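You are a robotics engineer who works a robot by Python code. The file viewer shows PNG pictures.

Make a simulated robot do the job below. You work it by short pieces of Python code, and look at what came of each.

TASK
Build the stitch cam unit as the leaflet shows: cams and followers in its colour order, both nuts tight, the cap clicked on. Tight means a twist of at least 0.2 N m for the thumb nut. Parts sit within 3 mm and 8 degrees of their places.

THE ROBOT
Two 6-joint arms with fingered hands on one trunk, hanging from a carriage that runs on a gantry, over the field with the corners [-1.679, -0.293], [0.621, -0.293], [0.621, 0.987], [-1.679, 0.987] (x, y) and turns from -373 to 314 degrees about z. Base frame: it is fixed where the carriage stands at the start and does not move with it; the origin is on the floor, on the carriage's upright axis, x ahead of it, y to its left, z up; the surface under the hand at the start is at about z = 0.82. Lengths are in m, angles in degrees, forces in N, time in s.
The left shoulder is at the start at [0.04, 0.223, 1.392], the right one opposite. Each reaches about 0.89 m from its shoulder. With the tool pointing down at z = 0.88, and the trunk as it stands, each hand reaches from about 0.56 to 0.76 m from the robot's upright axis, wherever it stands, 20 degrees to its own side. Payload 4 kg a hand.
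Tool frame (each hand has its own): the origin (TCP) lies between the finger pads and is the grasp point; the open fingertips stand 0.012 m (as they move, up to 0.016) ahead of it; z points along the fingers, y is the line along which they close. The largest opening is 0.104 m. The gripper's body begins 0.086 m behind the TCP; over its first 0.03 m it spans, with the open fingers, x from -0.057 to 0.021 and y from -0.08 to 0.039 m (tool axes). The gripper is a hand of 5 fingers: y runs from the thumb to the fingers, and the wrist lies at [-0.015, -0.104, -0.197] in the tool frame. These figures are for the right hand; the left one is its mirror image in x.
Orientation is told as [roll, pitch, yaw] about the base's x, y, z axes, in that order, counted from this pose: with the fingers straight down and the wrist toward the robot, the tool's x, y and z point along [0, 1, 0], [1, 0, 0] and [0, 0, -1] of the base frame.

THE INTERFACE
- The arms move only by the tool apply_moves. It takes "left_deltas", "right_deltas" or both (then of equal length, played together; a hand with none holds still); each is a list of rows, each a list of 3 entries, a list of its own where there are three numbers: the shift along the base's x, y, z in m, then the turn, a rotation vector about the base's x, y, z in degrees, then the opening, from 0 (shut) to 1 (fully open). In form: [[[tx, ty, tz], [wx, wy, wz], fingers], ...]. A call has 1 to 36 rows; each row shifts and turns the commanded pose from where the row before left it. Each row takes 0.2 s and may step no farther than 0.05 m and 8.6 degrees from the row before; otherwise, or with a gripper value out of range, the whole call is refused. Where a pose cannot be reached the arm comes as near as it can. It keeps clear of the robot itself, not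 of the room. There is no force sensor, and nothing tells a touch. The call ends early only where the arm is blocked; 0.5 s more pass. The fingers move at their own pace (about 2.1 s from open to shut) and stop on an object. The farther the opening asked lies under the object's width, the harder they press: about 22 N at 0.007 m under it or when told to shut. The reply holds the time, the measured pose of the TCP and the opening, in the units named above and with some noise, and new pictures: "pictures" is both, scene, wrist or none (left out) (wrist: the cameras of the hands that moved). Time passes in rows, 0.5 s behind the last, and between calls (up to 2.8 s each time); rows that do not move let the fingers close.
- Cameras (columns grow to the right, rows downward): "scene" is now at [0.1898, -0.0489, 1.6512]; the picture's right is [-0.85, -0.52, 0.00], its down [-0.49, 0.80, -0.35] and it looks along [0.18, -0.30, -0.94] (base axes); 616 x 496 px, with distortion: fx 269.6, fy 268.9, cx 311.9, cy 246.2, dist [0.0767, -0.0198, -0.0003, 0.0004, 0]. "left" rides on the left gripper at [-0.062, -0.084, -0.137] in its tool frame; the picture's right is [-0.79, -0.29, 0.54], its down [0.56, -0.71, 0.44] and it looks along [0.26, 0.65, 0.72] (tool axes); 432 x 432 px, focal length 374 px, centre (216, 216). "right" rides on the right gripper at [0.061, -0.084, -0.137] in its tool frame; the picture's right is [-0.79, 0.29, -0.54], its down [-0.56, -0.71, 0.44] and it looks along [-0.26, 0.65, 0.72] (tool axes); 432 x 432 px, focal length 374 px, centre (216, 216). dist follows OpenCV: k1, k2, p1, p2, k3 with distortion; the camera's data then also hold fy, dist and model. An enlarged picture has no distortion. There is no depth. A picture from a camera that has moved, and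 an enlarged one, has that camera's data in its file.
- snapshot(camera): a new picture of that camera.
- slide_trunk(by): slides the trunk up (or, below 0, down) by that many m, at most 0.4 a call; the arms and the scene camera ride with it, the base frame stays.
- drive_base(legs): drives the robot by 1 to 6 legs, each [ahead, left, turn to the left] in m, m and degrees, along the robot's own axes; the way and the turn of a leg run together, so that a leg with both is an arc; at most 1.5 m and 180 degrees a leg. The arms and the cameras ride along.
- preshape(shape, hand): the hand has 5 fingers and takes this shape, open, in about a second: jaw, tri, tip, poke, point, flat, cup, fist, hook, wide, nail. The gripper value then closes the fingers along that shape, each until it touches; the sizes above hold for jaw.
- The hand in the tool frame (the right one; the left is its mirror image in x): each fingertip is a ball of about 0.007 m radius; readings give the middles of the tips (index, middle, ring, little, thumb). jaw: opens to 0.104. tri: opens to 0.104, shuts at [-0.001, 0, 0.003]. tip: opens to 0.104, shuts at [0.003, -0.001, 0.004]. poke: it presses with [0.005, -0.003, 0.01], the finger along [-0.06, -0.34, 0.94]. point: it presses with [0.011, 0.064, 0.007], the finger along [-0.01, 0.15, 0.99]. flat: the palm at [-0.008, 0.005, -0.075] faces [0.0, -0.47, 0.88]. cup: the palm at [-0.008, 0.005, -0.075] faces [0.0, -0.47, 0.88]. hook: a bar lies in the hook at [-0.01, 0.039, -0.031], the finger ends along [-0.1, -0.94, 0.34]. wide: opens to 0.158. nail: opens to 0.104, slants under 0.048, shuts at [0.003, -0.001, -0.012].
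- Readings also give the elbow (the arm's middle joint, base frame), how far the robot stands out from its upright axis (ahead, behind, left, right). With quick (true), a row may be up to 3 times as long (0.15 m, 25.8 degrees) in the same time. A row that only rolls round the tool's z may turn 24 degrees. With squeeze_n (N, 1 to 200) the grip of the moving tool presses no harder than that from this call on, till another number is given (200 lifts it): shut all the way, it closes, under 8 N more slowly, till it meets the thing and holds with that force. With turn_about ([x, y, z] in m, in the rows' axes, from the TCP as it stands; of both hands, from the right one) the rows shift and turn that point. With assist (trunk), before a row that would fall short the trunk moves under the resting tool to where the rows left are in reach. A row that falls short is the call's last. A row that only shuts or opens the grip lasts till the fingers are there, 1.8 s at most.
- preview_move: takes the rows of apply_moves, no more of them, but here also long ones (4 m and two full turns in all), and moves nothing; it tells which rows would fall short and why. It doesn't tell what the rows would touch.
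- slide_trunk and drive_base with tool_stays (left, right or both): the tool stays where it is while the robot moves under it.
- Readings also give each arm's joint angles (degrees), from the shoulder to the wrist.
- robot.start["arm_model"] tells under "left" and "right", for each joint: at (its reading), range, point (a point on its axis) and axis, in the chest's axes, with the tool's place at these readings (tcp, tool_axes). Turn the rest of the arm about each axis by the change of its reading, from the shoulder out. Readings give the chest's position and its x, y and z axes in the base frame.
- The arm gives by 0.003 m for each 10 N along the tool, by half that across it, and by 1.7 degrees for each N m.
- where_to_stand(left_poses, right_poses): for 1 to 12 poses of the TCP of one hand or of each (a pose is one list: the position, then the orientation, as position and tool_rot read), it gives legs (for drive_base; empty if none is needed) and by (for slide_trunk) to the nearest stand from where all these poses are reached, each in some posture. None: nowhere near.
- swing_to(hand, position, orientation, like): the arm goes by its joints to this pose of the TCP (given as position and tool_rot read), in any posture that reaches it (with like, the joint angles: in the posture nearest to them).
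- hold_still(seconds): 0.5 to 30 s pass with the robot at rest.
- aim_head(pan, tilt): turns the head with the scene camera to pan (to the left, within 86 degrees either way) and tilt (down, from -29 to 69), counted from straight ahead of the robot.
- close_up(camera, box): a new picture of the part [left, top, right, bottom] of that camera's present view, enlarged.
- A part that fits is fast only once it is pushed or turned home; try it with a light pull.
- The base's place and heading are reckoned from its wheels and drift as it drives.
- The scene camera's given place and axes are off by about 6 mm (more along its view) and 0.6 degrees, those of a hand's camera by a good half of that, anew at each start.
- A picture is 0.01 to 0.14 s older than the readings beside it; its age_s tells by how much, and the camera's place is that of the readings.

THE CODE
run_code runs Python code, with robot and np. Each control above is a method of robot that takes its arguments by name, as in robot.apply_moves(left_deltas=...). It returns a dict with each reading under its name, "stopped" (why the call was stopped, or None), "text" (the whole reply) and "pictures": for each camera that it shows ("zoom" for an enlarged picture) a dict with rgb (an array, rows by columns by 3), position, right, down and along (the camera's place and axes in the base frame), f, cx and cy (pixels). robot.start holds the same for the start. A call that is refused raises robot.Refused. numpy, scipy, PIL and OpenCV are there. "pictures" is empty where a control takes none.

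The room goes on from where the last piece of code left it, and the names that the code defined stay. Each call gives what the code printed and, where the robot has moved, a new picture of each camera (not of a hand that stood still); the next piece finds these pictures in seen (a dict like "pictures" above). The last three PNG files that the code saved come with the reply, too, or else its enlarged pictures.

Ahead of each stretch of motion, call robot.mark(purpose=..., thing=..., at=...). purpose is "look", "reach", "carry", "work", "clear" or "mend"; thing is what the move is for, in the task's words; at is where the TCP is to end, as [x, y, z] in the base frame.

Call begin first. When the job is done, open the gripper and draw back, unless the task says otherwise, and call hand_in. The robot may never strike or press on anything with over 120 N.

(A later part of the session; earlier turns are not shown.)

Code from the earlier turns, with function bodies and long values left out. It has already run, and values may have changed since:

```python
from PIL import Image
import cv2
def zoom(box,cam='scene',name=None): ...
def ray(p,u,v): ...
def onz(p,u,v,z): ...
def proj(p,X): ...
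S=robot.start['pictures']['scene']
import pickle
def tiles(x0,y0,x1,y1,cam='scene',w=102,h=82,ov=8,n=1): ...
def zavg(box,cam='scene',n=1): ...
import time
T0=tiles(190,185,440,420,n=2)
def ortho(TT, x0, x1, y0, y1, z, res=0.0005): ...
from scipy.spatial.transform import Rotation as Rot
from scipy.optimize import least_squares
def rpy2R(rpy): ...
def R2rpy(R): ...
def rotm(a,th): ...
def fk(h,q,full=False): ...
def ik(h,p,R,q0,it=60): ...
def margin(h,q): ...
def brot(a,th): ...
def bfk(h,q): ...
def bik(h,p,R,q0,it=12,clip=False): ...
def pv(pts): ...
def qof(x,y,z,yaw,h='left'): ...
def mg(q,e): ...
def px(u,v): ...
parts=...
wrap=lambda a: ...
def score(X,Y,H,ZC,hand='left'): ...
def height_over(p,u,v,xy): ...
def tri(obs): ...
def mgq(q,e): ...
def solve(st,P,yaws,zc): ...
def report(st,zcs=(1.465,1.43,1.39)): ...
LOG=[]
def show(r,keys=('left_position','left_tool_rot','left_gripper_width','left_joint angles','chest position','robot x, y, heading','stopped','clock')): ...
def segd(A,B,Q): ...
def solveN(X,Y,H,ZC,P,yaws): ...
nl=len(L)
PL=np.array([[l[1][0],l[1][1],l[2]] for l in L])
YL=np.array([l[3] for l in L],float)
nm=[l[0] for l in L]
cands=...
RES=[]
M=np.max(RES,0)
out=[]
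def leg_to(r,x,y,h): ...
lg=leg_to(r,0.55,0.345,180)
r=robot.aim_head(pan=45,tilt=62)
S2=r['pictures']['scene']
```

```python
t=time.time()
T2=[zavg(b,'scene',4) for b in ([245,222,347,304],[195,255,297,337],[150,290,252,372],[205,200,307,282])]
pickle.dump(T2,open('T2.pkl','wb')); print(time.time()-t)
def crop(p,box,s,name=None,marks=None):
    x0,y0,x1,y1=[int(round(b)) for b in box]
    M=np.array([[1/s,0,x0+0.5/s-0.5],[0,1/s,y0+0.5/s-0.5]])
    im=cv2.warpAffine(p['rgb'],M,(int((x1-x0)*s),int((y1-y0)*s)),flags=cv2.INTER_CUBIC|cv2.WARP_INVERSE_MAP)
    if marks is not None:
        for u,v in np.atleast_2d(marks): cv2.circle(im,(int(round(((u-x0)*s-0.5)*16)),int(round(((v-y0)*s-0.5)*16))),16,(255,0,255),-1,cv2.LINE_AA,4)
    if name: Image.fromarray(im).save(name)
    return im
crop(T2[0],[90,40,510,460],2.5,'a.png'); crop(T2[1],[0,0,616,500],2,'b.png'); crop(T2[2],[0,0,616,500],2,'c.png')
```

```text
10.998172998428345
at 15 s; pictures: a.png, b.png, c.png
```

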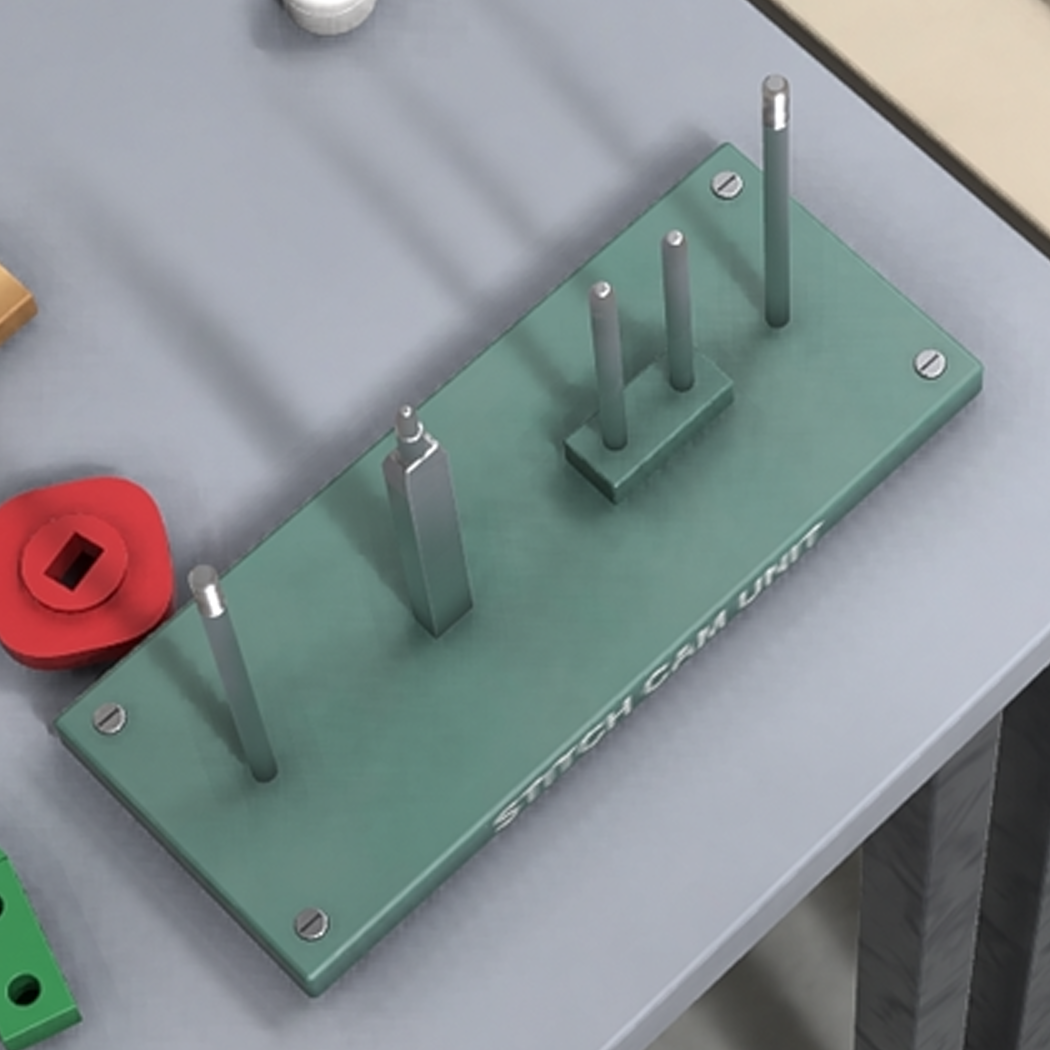

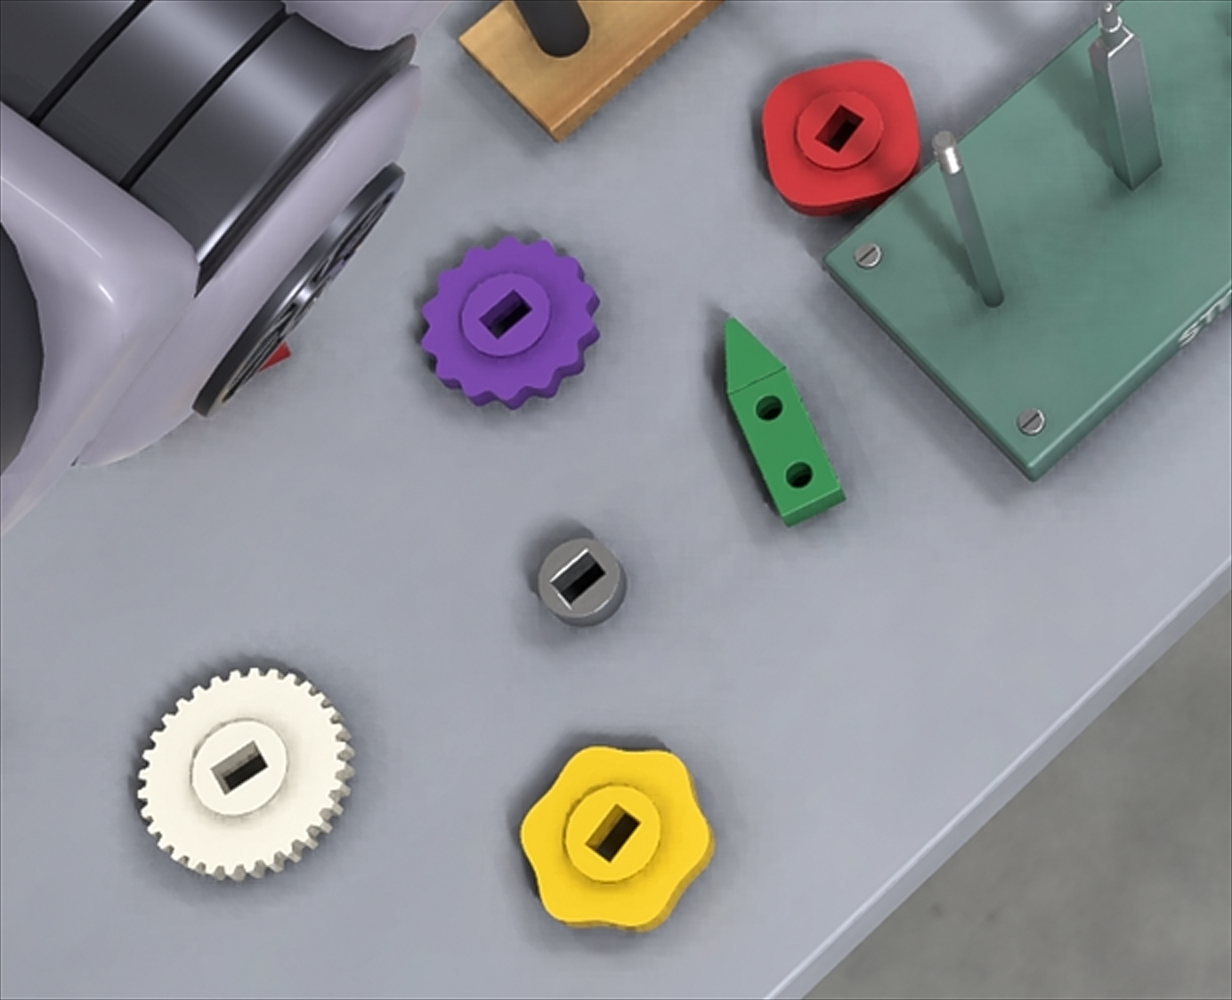

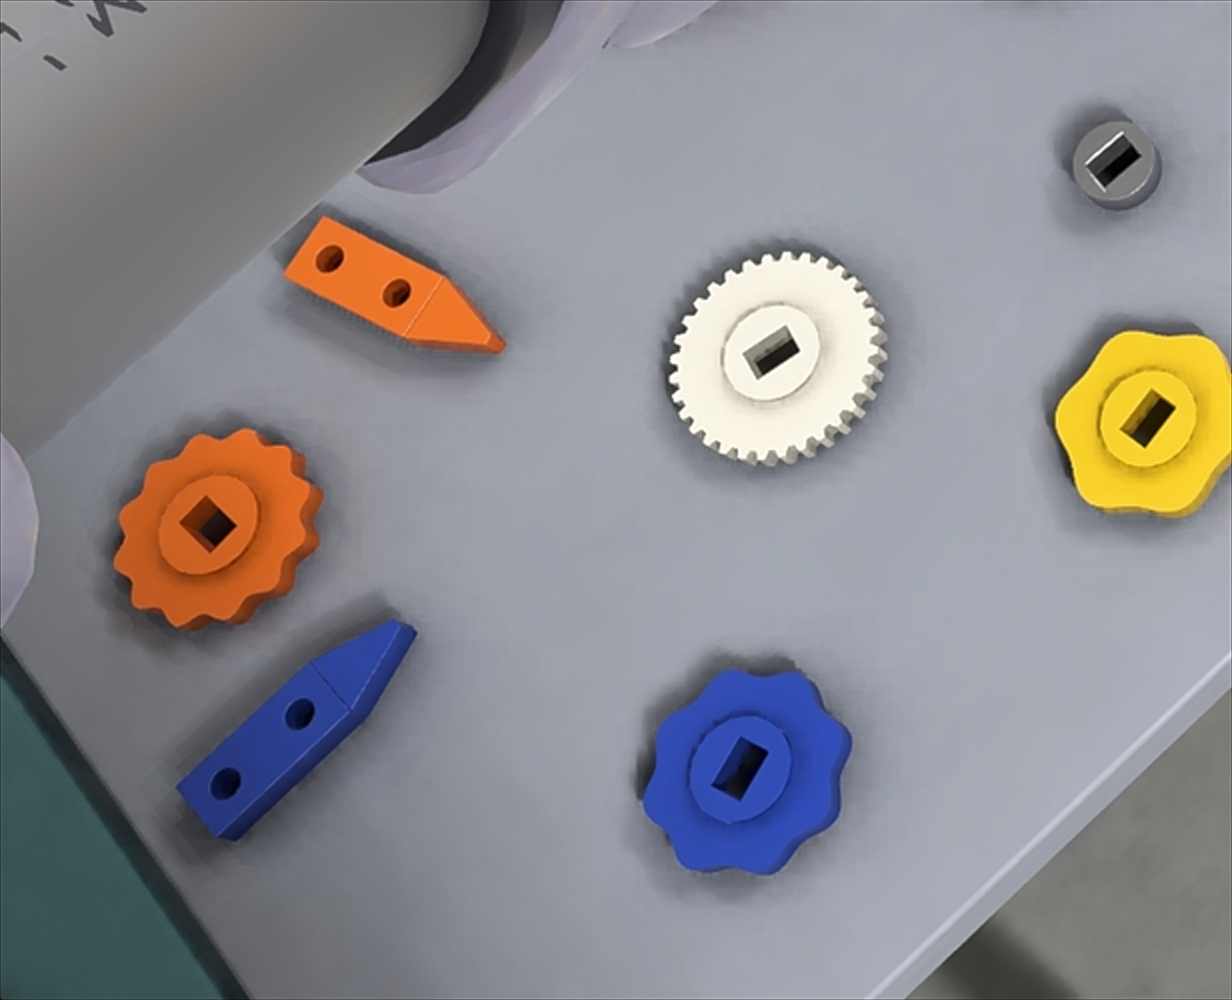

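```python
from scipy.ndimage import map_coordinates, gaussian_filter1d
def shape_pts(kind,prm,n=48):
    # planar outline in the part's own frame: points and outward normals
    if kind=='circ':
        t=np.linspace(0,2*np.pi,n,endpoint=False); nn=np.c_[np.cos(t),np.sin(t)]; return nn*prm[0],nn
    if kind=='rect':
        a,b=prm[0]/2,prm[1]/2; k=max(3,n//4); s=np.linspace(-0.72,0.72,k); o=np.ones(k); z=np.zeros(k)
        P=np.r_[np.c_[a*o,b*s],np.c_[-a*o,b*s],np.c_[a*s,b*o],np.c_[a*s,-b*o]]
        N=np.r_[np.c_[o,z],np.c_[-o,z],np.c_[z,o],np.c_[z,-o]]; return P,N
def edges(p,X,Nw,rad,mode='max',sig=0.6):
    uv=np.atleast_2d(proj(p,X)); Tw=Nw[1]; Nw=Nw[0]
    tt=np.atleast_2d(proj(p,X+1e-4*Tw))-uv; tt/=np.linalg.norm(tt,axis=1,keepdims=True)
    nn=np.c_[tt[:,1],-tt[:,0]]; sg=np.sign(np.sum(nn*(np.atleast_2d(proj(p,X+1e-4*Nw))-uv),1)); nn*=sg[:,None]
    s=np.arange(-rad-2,rad+2.01,0.25); Q=uv[:,None]+s[None,:,None]*nn[:,None]
    im=p.setdefault('_f',p['rgb'].astype(np.float32)); H,W=im.shape[:2]
    prof=np.stack([np.mean([map_coordinates(im[...,c],[Q[...,1]+k*tt[:,1:2]-0.5,Q[...,0]+k*tt[:,0:1]-0.5],order=1,mode='nearest') for k in (-0.7,0,0.7)],0) for c in range(3)],-1)
    d=gaussian_filter1d(prof,sig*4,axis=1,order=1)*4
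    g=np.linalg.norm(d,axis=2)
    if mode=='darkin': g=g*(d.sum(2)>0)
    if mode=='darkout': g=g*(d.sum(2)<0)
    w=np.exp(-0.5*(s/(0.8*rad))**2)*(np.abs(s)<=rad)
    pk=(g[:,1:-1]>=g[:,:-2])&(g[:,1:-1]>=g[:,2:]); sc=np.zeros_like(g); sc[:,1:-1]=g[:,1:-1]*pk
    i=np.clip((sc*w).argmax(1),1,len(s)-2); k=np.arange(len(i))
    a,b,c=g[k,i-1],g[k,i],g[k,i+1]; off=np.clip(0.5*(a-c)/np.minimum(a-2*b+c,-1e-6),-1,1)
    E=uv+(s[i]+0.25*off)[:,None]*nn
    ok=(uv[:,0]>2)&(uv[:,0]<W-2)&(uv[:,1]>2)&(uv[:,1]<H-2)&((sc*w).max(1)>1.2)
    return E,nn,np.where(ok,b,0)
def place(P,N,x,y,z,a):
    c,s=np.cos(a),np.sin(a); R=np.array([[c,-s],[s,c]]); P=P@R.T; N=N@R.T; z0=np.zeros(len(P))
    return np.c_[P+[x,y],z0+z],(np.c_[N,z0],np.c_[-N[:,1],N[:,0],z0])
def fit2d(p,kind,x,y,z,a,prm,rads=(5,3,2),mode='max',free=True,n=48):
    v=np.r_[x,y,np.radians(a),prm]; prm0=np.array(prm)
    for rad in rads:
        X,Nw=place(*shape_pts(kind,v[3:],n),v[0],v[1],z,v[2]); E,nn,g=edges(p,X,Nw,rad,mode); w=np.minimum(g/max(np.median(g),1e-6),1.0)
        def f(u):
            X,_=place(*shape_pts(kind,u[3:],n),u[0],u[1],z,u[2])
            return np.r_[w*np.sum((proj(p,X)-E)*nn,1),(u[3:]-prm0)*(300 if free else 1e5),(u[2]-v[2])*(1 if kind=='circ' else 0.01)]
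        r=least_squares(f,v,loss='cauchy',f_scale=0.4,x_scale=np.r_[1e-3,1e-3,0.1,[1e-3]*len(prm)]); v=r.x
    res=f(v)[:len(w)]
    return dict(x=v[0],y=v[1],z=z,a=np.degrees(v[2]),prm=v[3:],uv=proj(p,[v[0],v[1],z]),rms=float(np.median(np.abs(res))),inl=float(np.mean((np.abs(res)<0.7)&(w>0.2))))
def best_tile(TT,X):
    sc=[]
    for p in TT:
        u,v=proj(p,X); H,W=p['rgb'].shape[:2]; sc.append(min(u,W-u,v,H-v))
    return TT[int(np.argmax(sc))],max(sc)
# view 0 guesses (from the map on z=0.82), lifted to their heights
def lift(u,v,z):
    o=np.array(S['position']); q=np.r_[px(u,v),0.82]; return o+(q-o)*(z-o[2])/(q[2]-o[2])
F0={'sA':('circ',810,590,0.834,0,[0.004]),'sB':('circ',812,708,0.834,0,[0.004]),'sC':('circ',1148,587,0.834,0,[0.004]),'sD':('circ',1149,705,0.834,0,[0.004])}
for k,(u,v,a) in dict(gear=(452,579,-7),cred=(845,526,14),cyel=(553,720,12),cblue=(343,715,22),cgreen=(691,268,70),corange=(234,470,100),cpurple=(668,489,0),collar=(614,616,0)).items():
    F0[k]=('rect',u,v,0.831,a,[0.0128,0.0088])
for k,hs in dict(fred=((536,399),(572,408)),fyel=((544,234),(564,265)),fblue=((221,567),(184,570)),fgreen=((729,614),(718,650)),forange=((347,441),(334,406)),fpurple=((286,328),(323,327)),bar=((324,147),(236,178),(62,236))).items():
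    for i,(u,v) in enumerate(hs): F0[k+str(i)]=('circ',u,v,0.83 if k!='bar' else 0.826,0,[0.0035])
F0['n1']=('circ',423,140,0.83,0,[0.0033]); F0['n2']=('circ',867,174,0.83,0,[0.0033])
F0['s1']=('circ',770,361,0.915,0,[0.0035]); F0['s2']=('circ',872,357,0.915,0,[0.0035])
F0['cap']=('circ',1098,388,0.834,0,[0.012])
FIT0={}
for k,(kind,u,v,z,a,prm) in F0.items():
    X=lift(u,v,z); p,m=best_tile(T0,X); f=fit2d(p,kind,X[0],X[1],z,a,prm,rads=(3,2,2)); f['p']=p; f['kind']=kind; FIT0[k]=f
    print(k,round(m),'%.4f %.4f a=%.1f'%(f['x'],f['y'],f['a']),f['prm'],'%.2f %.2f'%(f['rms'],f['inl']))
```

```text
sA 47 0.2134 -0.0656 a=-0.0 [0.0035] 0.08 0.98
sB 67 0.2127 0.0042 a=0.1 [0.0035] 0.09 0.98
sC 91 0.0139 -0.0677 a=-0.2 [0.0035] 0.11 1.00
sD 60 0.0132 0.0020 a=-0.1 [0.0035] 0.09 0.98
gear 240 0.4258 -0.0719 a=-8.2 [0.0126 0.0085] 0.03 1.00
cred 63 0.1935 -0.1036 a=14.1 [0.0127 0.0086] 0.02 1.00
cyel 43 0.3654 0.0109 a=11.8 [0.0126 0.0086] 0.03 1.00
cblue 149 0.4908 0.0083 a=20.8 [0.0127 0.0085] 0.05 1.00
cgreen 78 0.2844 -0.2566 a=67.9 [0.0127 0.0086] 0.02 1.00
corange 46 0.5550 -0.1368 a=98.5 [0.0126 0.0086] 0.05 1.00
cpurple 63 0.2979 -0.1254 a=1.5 [0.0126 0.0087] 0.02 1.00
collar 117 0.3298 -0.0502 a=-0.3 [0.0124 0.0085] 0.04 1.00
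fred0 59 0.3764 -0.1792 a=0.0 [0.0036] 0.07 1.00
fred1 29 0.3552 -0.1739 a=0.1 [0.0036] 0.08 1.00
fyel0 90 0.3715 -0.2771 a=-0.0 [0.0036] 0.08 1.00
fyel1 51 0.3596 -0.2587 a=0.0 [0.0036] 0.05 1.00
fblue0 88 0.5629 -0.0795 a=-0.0 [0.0036] 0.06 1.00
fblue1 70 0.5848 -0.0780 a=-0.0 [0.0036] 0.06 1.00
fgreen0 43 0.2622 -0.0515 a=0.1 [0.0036] 0.07 0.96
fgreen1 44 0.2685 -0.0303 a=0.0 [0.0036] 0.06 1.00
forange0 41 0.4883 -0.1546 a=-0.1 [0.0036] 0.06 1.00
forange1 48 0.4963 -0.1752 a=-0.0 [0.0036] 0.07 1.00
fpurple0 145 0.5248 -0.2214 a=-0.0 [0.0036] 0.09 1.00
fpurple1 126 0.5029 -0.2219 a=0.0 [0.0036] 0.08 1.00
bar0 99 0.5028 -0.3297 a=-0.1 [0.0037] 0.11 1.00
bar1 196 0.5558 -0.3118 a=-0.1 [0.0037] 0.07 1.00
bar2 163 0.6598 -0.2767 a=0.0 [0.0036] 0.17 1.00
n1 44 0.4431 -0.3327 a=-0.0 [0.0032] 0.06 1.00
n2 90 0.1799 -0.3126 a=0.0 [0.0032] 0.05 1.00
s1 215 0.2324 -0.1856 a=0.0 [0.0037] 0.08 1.00
s2 225 0.1784 -0.1877 a=0.0 [0.0037] 0.08 1.00
cap 36 0.0430 -0.1852 a=0.4 [0.0118] 0.12 0.90
at 15 s; pictures: none, as the robot has not moved
```

```python
# rough map from view-0 coordinates to the present frame
man={'sA':(T2[0],90+109/2.5,40+717/2.5),'sB':(T2[0],90+311/2.5,40+922/2.5),'sC':(T2[0],90+726/2.5,40+184/2.5),'sD':(T2[0],90+930/2.5,40+362/2.5),'gear':(T2[2],771/2,352/2),'cblue':(T2[2],739/2,769/2),'corange':(T2[2],207/2,523/2),'cpurple':(T2[1],505/2,314/2)}
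A=np.array([[FIT0[k]['x'],FIT0[k]['y'],1] for k in man]); B=np.array([onz(p,u,v,FIT0[k]['z'])[:2] for k,(p,u,v) in man.items()])
AF=np.linalg.lstsq(A,B,rcond=None)[0]; print(AF,(A@AF-B))
FIT2={}
for k in ['sA','sB','sC','sD','gear','cred','cyel','cblue','corange','cpurple','collar','fblue0','fblue1','fgreen0','fgreen1','forange0','forange1','cap']:
    f0=FIT0[k]; xy=np.array([f0['x'],f0['y'],1])@AF; X=np.r_[xy,f0['z']]; p,m=best_tile(T2,X)
    f=fit2d(p,f0['kind'],X[0],X[1],X[2],f0['a']+np.degrees(AF[0,1]),f0['prm'],rads=(2.5,2,1.5)); f['p']=p; f['kind']=f0['kind']; FIT2[k]=f
    print(k,round(m),'%.4f %.4f a=%.1f'%(f['x'],f['y'],f['a']),f['prm'],'%.2f %.2f'%(f['rms'],f['inl']),np.array([f['x'],f['y']])-xy)
def fitshow(fs,name,half=22,s=6,cols=6):
    ims=[]
    for f in fs:
        u,v=f['uv']; X,_=place(*shape_pts(f['kind'],f['prm'],16),f['x'],f['y'],f['z'],np.radians(f['a']))
        ims.append(crop(f['p'],[round(u)-half,round(v)-half,round(u)+half,round(v)+half],s,marks=np.r_[proj(f['p'],X),[f['uv']]]))
    while len(ims)%cols: ims.append(np.zeros_like(ims[0]))
    Image.fromarray(np.vstack([np.hstack(ims[i:i+cols]) for i in range(0,len(ims),cols)])).save(name)
fitshow(list(FIT2.values()),'a.png',half=22,s=5)
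```

```text
[[ 1.001   0.0011]
 [ 0.0006  0.9979]
 [-0.0024 -0.0003]] [[ 0.      0.0004]
 [ 0.0002  0.0003]
 [-0.0002 -0.0001]
 [ 0.0002 -0.0002]
 [-0.0001 -0.0002]
 [-0.0002 -0.0001]
 [ 0.0003  0.0002]
 [-0.0002 -0.0002]]
sA 134 0.2111 -0.0656 a=0.0 [0.0036] 0.11 0.94 [-0.0001 -0.0001]
sB 100 0.2105 0.0044 a=0.2 [0.0035] 0.10 0.75 [-0.0001  0.0003]
sC 113 0.0115 -0.0676 a=-0.1 [0.0035] 0.08 0.96 [-0.      0.0004]
sD 154 0.0107 0.0022 a=-0.0 [0.0035] 0.09 1.00 [-0.0001  0.0005]
gear 176 0.4238 -0.0712 a=-8.3 [0.0126 0.0086] 0.04 1.00 [-0.      0.0004]
cred 119 0.1913 -0.1030 a=13.8 [0.0126 0.0086] 0.02 1.00 [0.     0.0005]
cyel 84 0.3634 0.0115 a=11.5 [0.0125 0.0086] 0.03 1.00 [-0.      0.0006]
cblue 116 0.4889 0.0089 a=21.1 [0.0126 0.0086] 0.02 1.00 [-0.0001  0.0004]
corange 103 0.5528 -0.1359 a=98.1 [0.0125 0.0087] 0.02 1.00 [-0.0003  0.0003]
cpurple 157 0.2958 -0.1247 a=1.1 [0.0127 0.0085] 0.03 1.00 [0.     0.0005]
collar 212 0.3278 -0.0494 a=-0.3 [0.0124 0.0082] 0.05 1.00 [0.0001 0.0006]
fblue0 142 0.5607 -0.0792 a=0.0 [0.0036] 0.10 1.00 [-0.0004 -0.0002]
fblue1 107 0.5826 -0.0778 a=0.0 [0.0036] 0.09 1.00 [-0.0003 -0.0002]
fgreen0 204 0.2599 -0.0512 a=0.1 [0.0036] 0.09 1.00 [-0.0002  0.0003]
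fgreen1 217 0.2662 -0.0303 a=0.1 [0.0036] 0.06 1.00 [-0.0001  0.    ]
forange0 147 0.4861 -0.1541 a=-0.0 [0.0036] 0.09 1.00 [-0.0003 -0.0001]
forange1 130 0.4939 -0.1745 a=-0.0 [0.0036] 0.06 1.00 [-0.0004  0.0001]
cap 156 0.0407 -0.1843 a=0.5 [0.0117] 0.17 0.96 [0.0001 0.0008]
at 15 s; pictures: a.png
```

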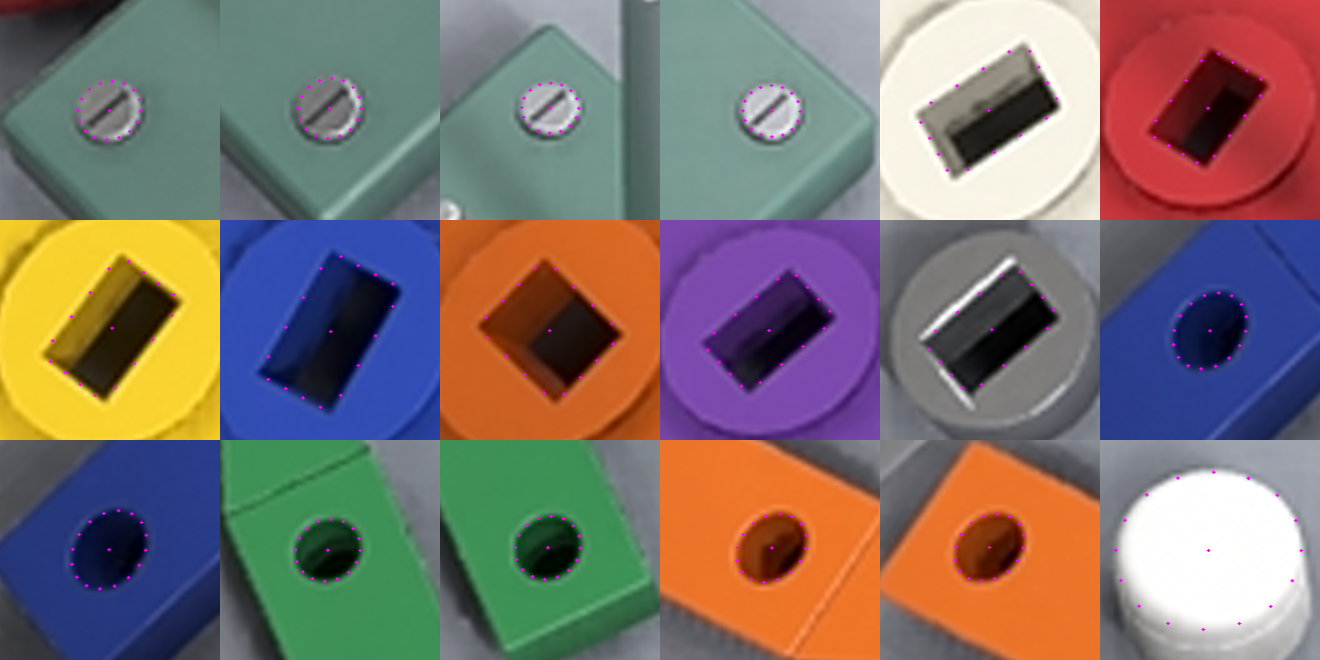

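```python
rs=[robot.snapshot(camera='left') for i in range(6)]
print(rs[0].keys()); print(rs[0]['text'])
for q in rs: print(q.get('left_position'),q.get('left_tool_rot'),q['pictures']['left']['position'],q['pictures']['left']['along'],q['pictures']['left']['right'])
ims=[];TIP={}
g0={'P1':(0.1966,-0.0305),'SH':(0.141,-0.031),'F1':(0.0815,-0.0315),'F2':(0.0595,-0.0318),'P2':(0.0305,-0.032)}
zz={'P1':0.94,'SH':0.935,'F1':0.912,'F2':0.912,'P2':0.94}
pick2={'P1':(203,574),'SH':(406,411),'F1':(602,288),'F2':(675,237),'P2':(776,83)}
r0=[];r2=[]
for k in g0:
    p,m=best_tile(T0,np.r_[g0[k],zz[k]]); u,v=proj(p,np.r_[g0[k],zz[k]]).round(); r0.append(crop(p,[u-16,v-16,u+16,v+16],8)); 
    u2,v2=round(90+pick2[k][0]/2.5),round(40+pick2[k][1]/2.5); r2.append(crop(T2[0],[u2-16,v2-16,u2+16,v2+16],8)); TIP[k]=(p,u-16,v-16,u2-16,v2-16)
Image.fromarray(np.vstack([np.hstack(r0),np.hstack(r2)])).save('a.png')
```

```text
dict_keys(['stopped', 'text', 'taken', 'pictures'])
taken
None None [ 0.047  -0.0257  1.2649] [-0.6444 -0.2644 -0.7176] [ 0.279   0.7924 -0.5425]
None None [ 0.047  -0.0257  1.2649] [-0.6444 -0.2644 -0.7176] [ 0.279   0.7924 -0.5425]
None None [ 0.047  -0.0257  1.2649] [-0.6444 -0.2644 -0.7176] [ 0.279   0.7924 -0.5425]
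None None [ 0.047  -0.0257  1.2649] [-0.6444 -0.2644 -0.7176] [ 0.279   0.7924 -0.5425]
None None [ 0.047  -0.0257  1.2649] [-0.6444 -0.2644 -0.7176] [ 0.279   0.7924 -0.5425]
None None [ 0.047  -0.0257  1.2649] [-0.6444 -0.2644 -0.7176] [ 0.279   0.7924 -0.5425]
at 15 s; pictures: a.png
```

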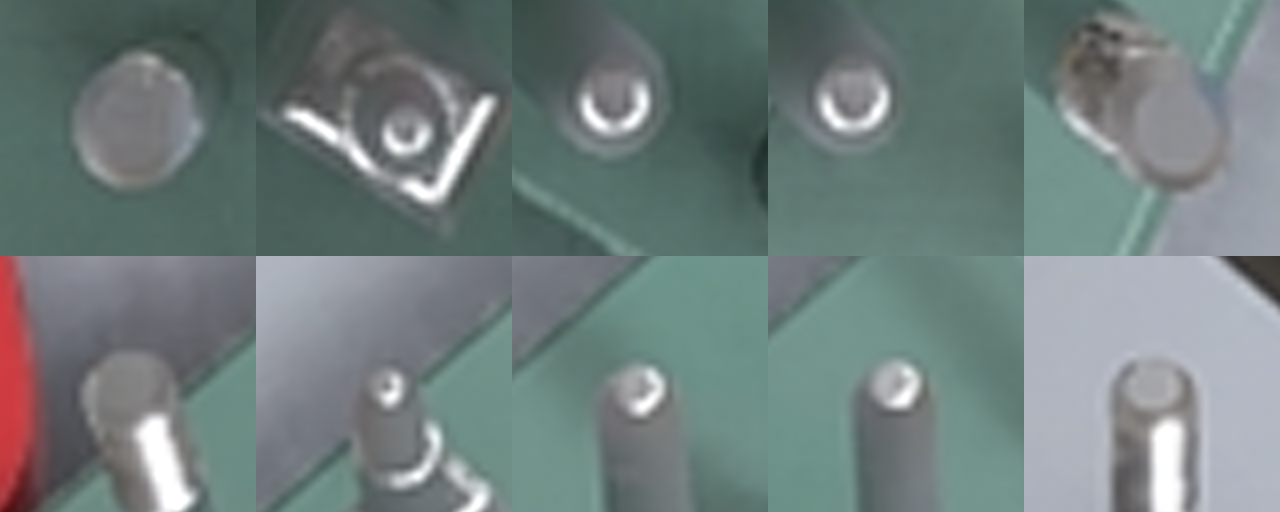

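```python
OBS=[]  # (view, name, u, v, sigma)
def addview(p,kind,vid): p['kind']=kind; p['vid']=vid; return p
for p in T0: addview(p,'scene0','V0')
for p in T2: addview(p,'scene','V2')
for k,f in FIT0.items(): OBS.append((f['p'],k,f['uv'][0],f['uv'][1],0.25 if f['kind']=='rect' else 0.4))
for k,f in FIT2.items(): OBS.append((f['p'],k,f['uv'][0],f['uv'][1],0.25 if f['kind']=='rect' else 0.5))
pk0={'P1':(130,126),'SH':(150,131),'F1':(103,101),'F2':(86,98),'P2':(152,131)}; pk2={'P1':(127,131),'SH':(130,129),'F1':(128,133),'F2':(127,129),'P2':(129,127)}
for k,(p,a,b,c,d) in TIP.items():
    OBS.append((p,k,a+pk0[k][0]/8,b+pk0[k][1]/8,0.4)); OBS.append((T2[0],k,c+pk2[k][0]/8,d+pk2[k][1]/8,0.4))
ST=dict(r=r)
def upd(r):
    ST['r']=r; ST['p']=np.array(r['left_position']); ST['R']=rpy2R(r['left_tool_rot']); LOG.append({k:v for k,v in r.items() if k not in('pictures','text')}); return r
upd(r); CMD=dict(p=ST['p'].copy(),R=ST['R'].copy(),g=1.0)
def mkrows(wps,vmax=0.04,wmax=7.5,ease=True,nmin=1):
    # wps: list of (pos, R or yaw, opening); a flowing path through them
    P=[CMD['p']]; Rs=[CMD['R']]; Gs=[CMD['g']]
    for p,R,g in wps:
        P.append(np.array(p,float)); Rs.append(Rs[-1] if R is None else (rpy2R([0,0,R]) if np.isscalar(R) else R)); Gs.append(Gs[-1] if g is None else g)
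    rv=[Rot.from_matrix(Rs[i+1]@Rs[i].T).as_rotvec() for i in range(len(wps))]
    vm=vmax if isinstance(vmax,(list,tuple)) else [vmax]*len(wps)
    L=np.array([max(np.linalg.norm(P[i+1]-P[i])/vm[i],np.degrees(np.linalg.norm(rv[i]))/wmax,1e-6) for i in range(len(wps))]); cum=np.r_[0,np.cumsum(L)]
    n=max(nmin,int(np.ceil(cum[-1]+(1 if ease and cum[-1]>2 else 0)-1e-9))); w=np.ones(n)
    if ease and cum[-1]>2: w[0]=w[-1]=0.5
    s=np.cumsum(w)/w.sum()*cum[-1]; rows=[]; pp=P[0]; RR=Rs[0]
    for si in s:
        i=min(np.searchsorted(cum,si-1e-9)-1,len(wps)-1); i=max(i,0); f=min(1,(si-cum[i])/L[i])
        p=P[i]+f*(P[i+1]-P[i]); R=Rot.from_rotvec(rv[i]*f).as_matrix()@Rs[i]; g=Gs[i]+f*(Gs[i+1]-Gs[i])
        rows.append([(p-pp).tolist(),np.degrees(Rot.from_matrix(R@RR.T).as_rotvec()).tolist(),float(np.clip(g,0,1))]); pp,RR=p,R
    return rows,P[-1],Rs[-1],Gs[-1]
def go(wps,check=True,quiet=False,**kw):
    ak={k:kw.pop(k) for k in ('squeeze_n','pictures') if k in kw}
    rows,p,R,g=mkrows(wps,**kw)
    if check:
        for i in range(0,min(len(rows),36),36):
            t=robot.preview_move(left_deltas=rows[:36])['text'].split('\n')[0]
            if 'every row' not in t: print('PREVIEW:',t); raise RuntimeError('not in reach')
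    for i in range(0,len(rows),36):
        r=upd(robot.apply_moves(left_deltas=rows[i:i+36],**ak))
        if r['stopped']: break
    CMD.update(p=p,R=R,g=g)
    if r['stopped']: print('STOPPED',r['stopped']); CMD.update(p=ST['p'].copy(),R=ST['R'].copy())
    if not quiet: print('t=%.1f'%r['clock'],len(rows),'rows; at',ST['p'],r['left_tool_rot'],'err mm',((ST['p']-p)*1000).round(1),'w',r['left_gripper_width'],'q',r['left_joint angles'],'chest',r['chest position'])
    return r
robot.mark(purpose='reach',thing='gear',at=[0.424,-0.071,0.83])
r=upd(robot.preshape(shape='tri',hand='left')); print(r['left_fingertips'],r['left_gripper_width'])
r=go([((0.075,-0.085,1.04),135,0.85)])
print(r['left_fingertips'])
```

```text
[[-0.0111, 0.0577, 0.0028], [0.0096, 0.0581, 0.0035], [0.0263, -0.0067, -0.0508], [0.042, -0.0102, -0.0553], [-0.0001, -0.0593, 0.0017]] 0.1042
t=17.8 8 rows; at [ 0.0744 -0.086   1.039 ] [0.2, -0.3, 134.8] err mm [-0.6 -1.  -1. ] w 0.0929 q [7.2, 44.9, 0.0, 98.9, 69.5, -74.2, -39.9] chest [0.5515, 0.3437, 1.4477]
[[-0.0095, 0.0483, 0.0057], [0.0101, 0.0508, 0.004], [0.026, -0.0074, -0.0551], [0.0428, -0.01, -0.0619], [0.0003, -0.0515, 0.0039]]
at 18 s; pictures: scene, left
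```

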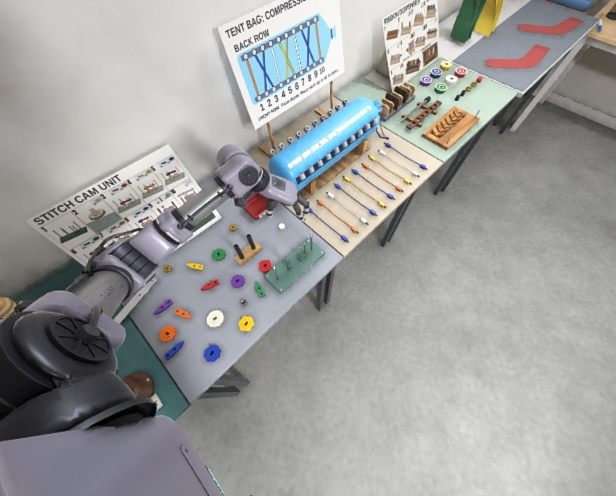

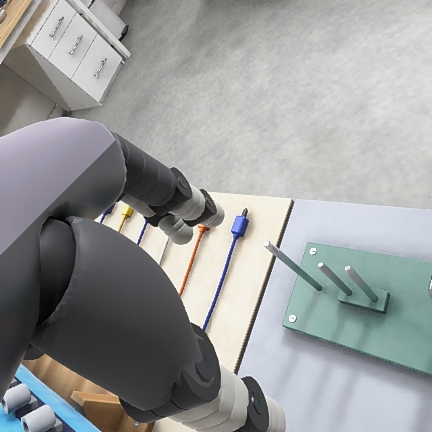

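```python
T3=[addview(zavg(b,'scene',3),'scene','V2') for b in ([140,250,242,332],[190,205,292,287])]
H1=addview(zavg([250,215,432,375],'left',3),'left','H1'); H1['rd']=LOG[-1]
zh=zavg([245,170,325,235],'scene',2)
crop(T3[0],[0,0,616,500],1.6,'a.png'); crop(H1,[0,0,H1['rgb'].shape[1],H1['rgb'].shape[0]],2,'b.png'); crop(zh,[0,0,616,500],1.6,'c.png')
print(H1['rgb'].shape,H1['f'],T3[0]['position'],T2[0]['position'],T3[0]['along'],T2[0]['along'])
```

```text
(432, 432, 3) 888.6 [0.3447 0.2937 1.7138] [0.3447 0.2936 1.7138] [-0.3273 -0.3351 -0.8835] [-0.3274 -0.3353 -0.8834]
at 18 s; pictures: a.png, b.png, c.png
```

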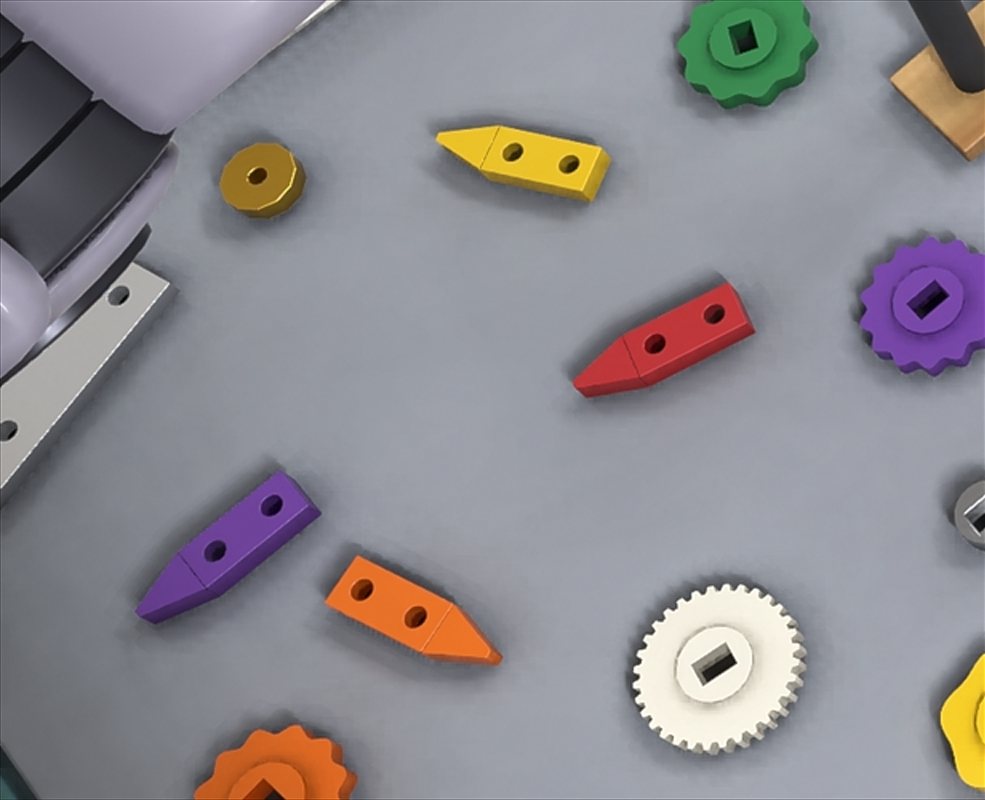

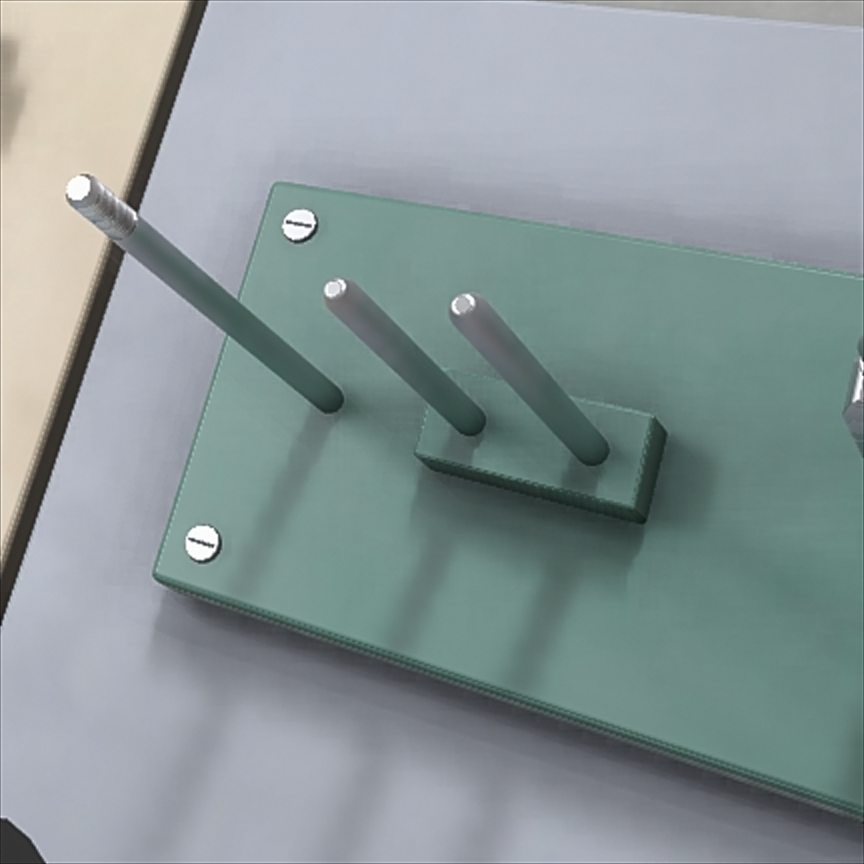

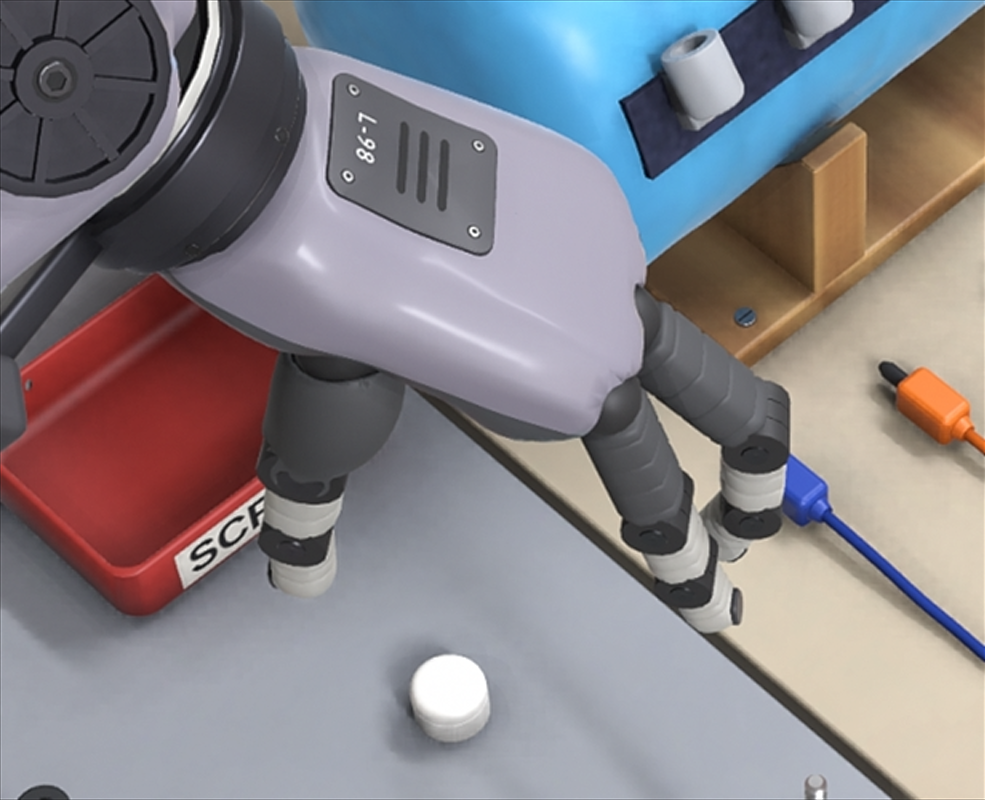

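```python
for k in ['fred0','fred1','fyel0','fyel1','fpurple0','fpurple1','cgreen','n1','n2','bar0','s1','s2']:
    f0=FIT0[k]; xy=np.array([f0['x'],f0['y'],1])@AF; X=np.r_[xy,f0['z']]; p,m=best_tile(T3,X)
    f=fit2d(p,f0['kind'],X[0],X[1],X[2],f0['a'],f0['prm'],rads=(4,2,1.5) if k[0] in 'sb' else (2.5,2,1.5)); f['p']=p; f['kind']=f0['kind']; FIT2[k]=f
    print(k,round(m),'%.4f %.4f a=%.1f'%(f['x'],f['y'],f['a']),f['prm'],'%.2f %.2f'%(f['rms'],f['inl']),np.array([f['x'],f['y']])-xy)
fitshow([FIT2[k] for k in ['fred0','fred1','fyel0','fyel1','fpurple0','fpurple1','cgreen','n1','n2','bar0','s1','s2']],'a.png',22,5)
def refine(p,name,u,v,z,r,sig=0.6,rads=(4,2.5,2),mode='max'):
    X=onz(p,u,v,z); f=fit2d(p,'circ',X[0],X[1],z,0,[r],rads=rads,mode=mode); f['p']=p; f['kind']='circ'
    print(name,'%.4f %.4f'%(f['x'],f['y']),f['prm'],'%.2f %.2f'%(f['rms'],f['inl']),f['uv']-[u,v]); return f
fs={k:refine(H1,k,u/2,v/2,z,rr,rads=rd) for k,(u,v,z,rr,rd) in dict(sD=(299,224,0.834,0.0035,(3,2,2)),sC=(202,542,0.834,0.0035,(3,2,2)),P2=(80,188,0.94,0.0021,(2,1.5)),F2=(335,289,0.912,0.0016,(2,1.5)),F1=(463,305,0.912,0.0016,(2,1.5))).items()}
fitshow(list(fs.values()),'b.png',16,8,5)
def campose(pos,R):
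    return dict(position=np.array(pos)+R@[-0.062,-0.084,-0.137],right=R@[-0.79,-0.29,0.54],down=R@[0.56,-0.71,0.44],along=R@[0.26,0.65,0.72],f=374.4,cx=216,cy=216)
KP=np.array([[0.1385,-0.031,0.935],[0.079,-0.031,0.912],[0.194,-0.03,0.94],[0.211,-0.066,0.834],[0.2105,0.004,0.834],[0.191,-0.103,0.831],[0.26,-0.051,0.83]])
for pos,yw in (((0.12,-0.08,1.02),110),((0.14,-0.07,1.01),100),((0.16,-0.07,1.01),95)):
    print(pos,yw,proj(campose(pos,rpy2R([0,0,yw])),KP).round(0).tolist())
```

```text
fred0 207 0.3739 -0.1789 a=-0.1 [0.0036] 0.06 1.00 [-0.0004 -0.0002]
fred1 170 0.3526 -0.1737 a=-0.0 [0.0036] 0.08 1.00 [-0.0004 -0.0002]
fyel0 96 0.3689 -0.2765 a=-0.1 [0.0036] 0.10 1.00 [-0.0005 -0.0001]
fyel1 103 0.3570 -0.2582 a=-0.1 [0.0036] 0.04 1.00 [-0.0005 -0.0001]
fpurple0 134 0.5221 -0.2210 a=-0.1 [0.0036] 0.10 1.00 [-0.0008 -0.0003]
fpurple1 169 0.5002 -0.2215 a=-0.0 [0.0036] 0.08 1.00 [-0.0007 -0.0002]
cgreen 168 0.2819 -0.2562 a=67.8 [0.0126 0.0087] 0.03 1.00 [-0.0002 -0.0001]
n1 112 0.4401 -0.3328 a=-0.2 [0.0031] 0.10 1.00 [-0.0009 -0.001 ]
n2 137 0.1769 -0.3131 a=-0.1 [0.0031] 0.09 1.00 [-0.0006 -0.001 ]
bar0 73 0.4999 -0.3293 a=-0.2 [0.0037] 0.07 1.00 [-0.0009 -0.0005]
s1 247 0.2293 -0.1871 a=0.2 [0.0036] 0.07 1.00 [-0.0008 -0.0018]
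s2 191 0.1753 -0.1892 a=0.3 [0.0036] 0.07 1.00 [-0.0008 -0.0018]
sD 0.0119 0.0062 [0.0035] 0.14 1.00 [-0.067   0.1461]
sC 0.0120 -0.0642 [0.0035] 0.08 1.00 [-0.1001  0.2476]
P2 0.0252 -0.0279 [0.0021] 0.06 1.00 [-0.7035  0.0472]
F2 0.0592 -0.0282 [0.0017] 0.16 0.75 [ 0.1312 -0.3198]
F1 0.0797 -0.0269 [0.0017] 0.11 0.88 [ 0.1665 -0.1795]
(0.12, -0.08, 1.02) 110 [[310.0, 254.0], [247.0, 283.0], [398.0, 227.0], [464.0, 327.0], [433.0, 240.0], [450.0, 386.0], [539.0, 296.0]]
(0.14, -0.07, 1.01) 100 [[268.0, 273.0], [212.0, 312.0], [345.0, 235.0], [428.0, 325.0], [387.0, 244.0], [424.0, 387.0], [490.0, 284.0]]
(0.16, -0.07, 1.01) 95 [[238.0, 289.0], [189.0, 331.0], [308.0, 246.0], [397.0, 328.0], [354.0, 252.0], [397.0, 389.0], [450.0, 284.0]]
at 18 s; pictures: a.png, b.png
```

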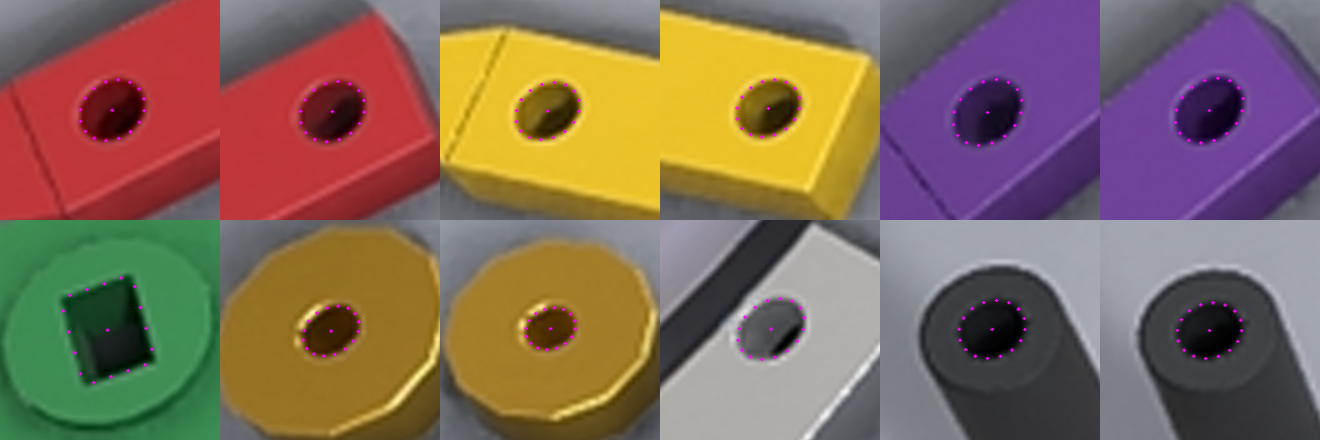

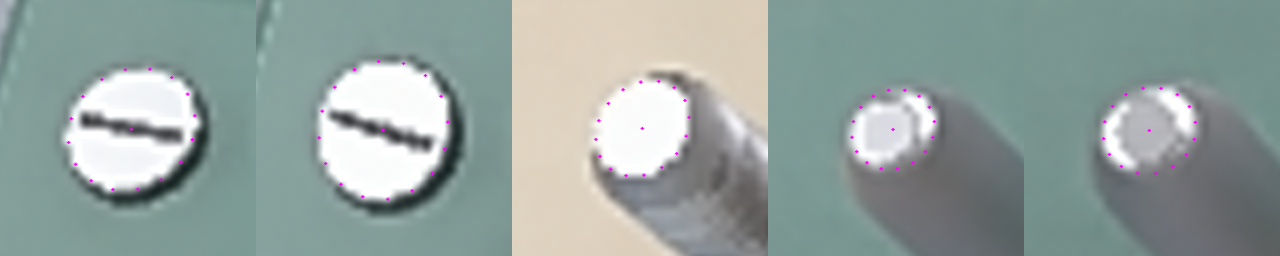

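```python
for k in ['fred0','fred1','fyel0','fyel1','fpurple0','fpurple1','cgreen','n1','n2','bar0','s1','s2']:
    f=FIT2[k]; OBS.append((f['p'],k,f['uv'][0],f['uv'][1],0.25 if f['kind']=='rect' else 0.5))
for k,f in fs.items(): OBS.append((H1,k,f['uv'][0],f['uv'][1],0.6))
HP=[(addview(zh,'scene','V2'),LOG[-1],H1)]
r=go([((0.135,-0.08,1.015),102,0.78)]); print(r['left_fingertips'])
H2=addview(zavg([232,200,432,400],'left',3),'left','H2'); H2['rd']=LOG[-1]
def handzoom(n=2,off=(0,0,-0.06),w=102,h=82):
    u,v=proj(S2,ST['p']+ST['R']@np.array(off)); return addview(zavg([int(u-w/2),int(v-h/2),int(u-w/2)+w,int(v-h/2)+h],'scene',n),'scene','V2')
zh=handzoom(); HP.append((zh,LOG[-1],H2))
crop(H2,[0,0,432,432],2.5,'a.png'); crop(zh,[0,0,616,500],1.6,'b.png');
```

```text
t=19.5 6 rows; at [ 0.1348 -0.0808  1.0141] [0.0, -0.3, 101.8] err mm [-0.2 -0.8 -0.9] w 0.0812 q [6.7, 46.3, 0.0, 94.6, 82.7, -89.2, -72.5] chest [0.5515, 0.3437, 1.4477]
[[-0.0097, 0.0477, 0.0042], [0.0103, 0.0467, 0.0041], [0.0261, -0.0076, -0.0557], [0.0418, -0.0103, -0.0606], [0.0, -0.0457, 0.0029]]
at 20 s; pictures: scene, left, a.png, b.png
```

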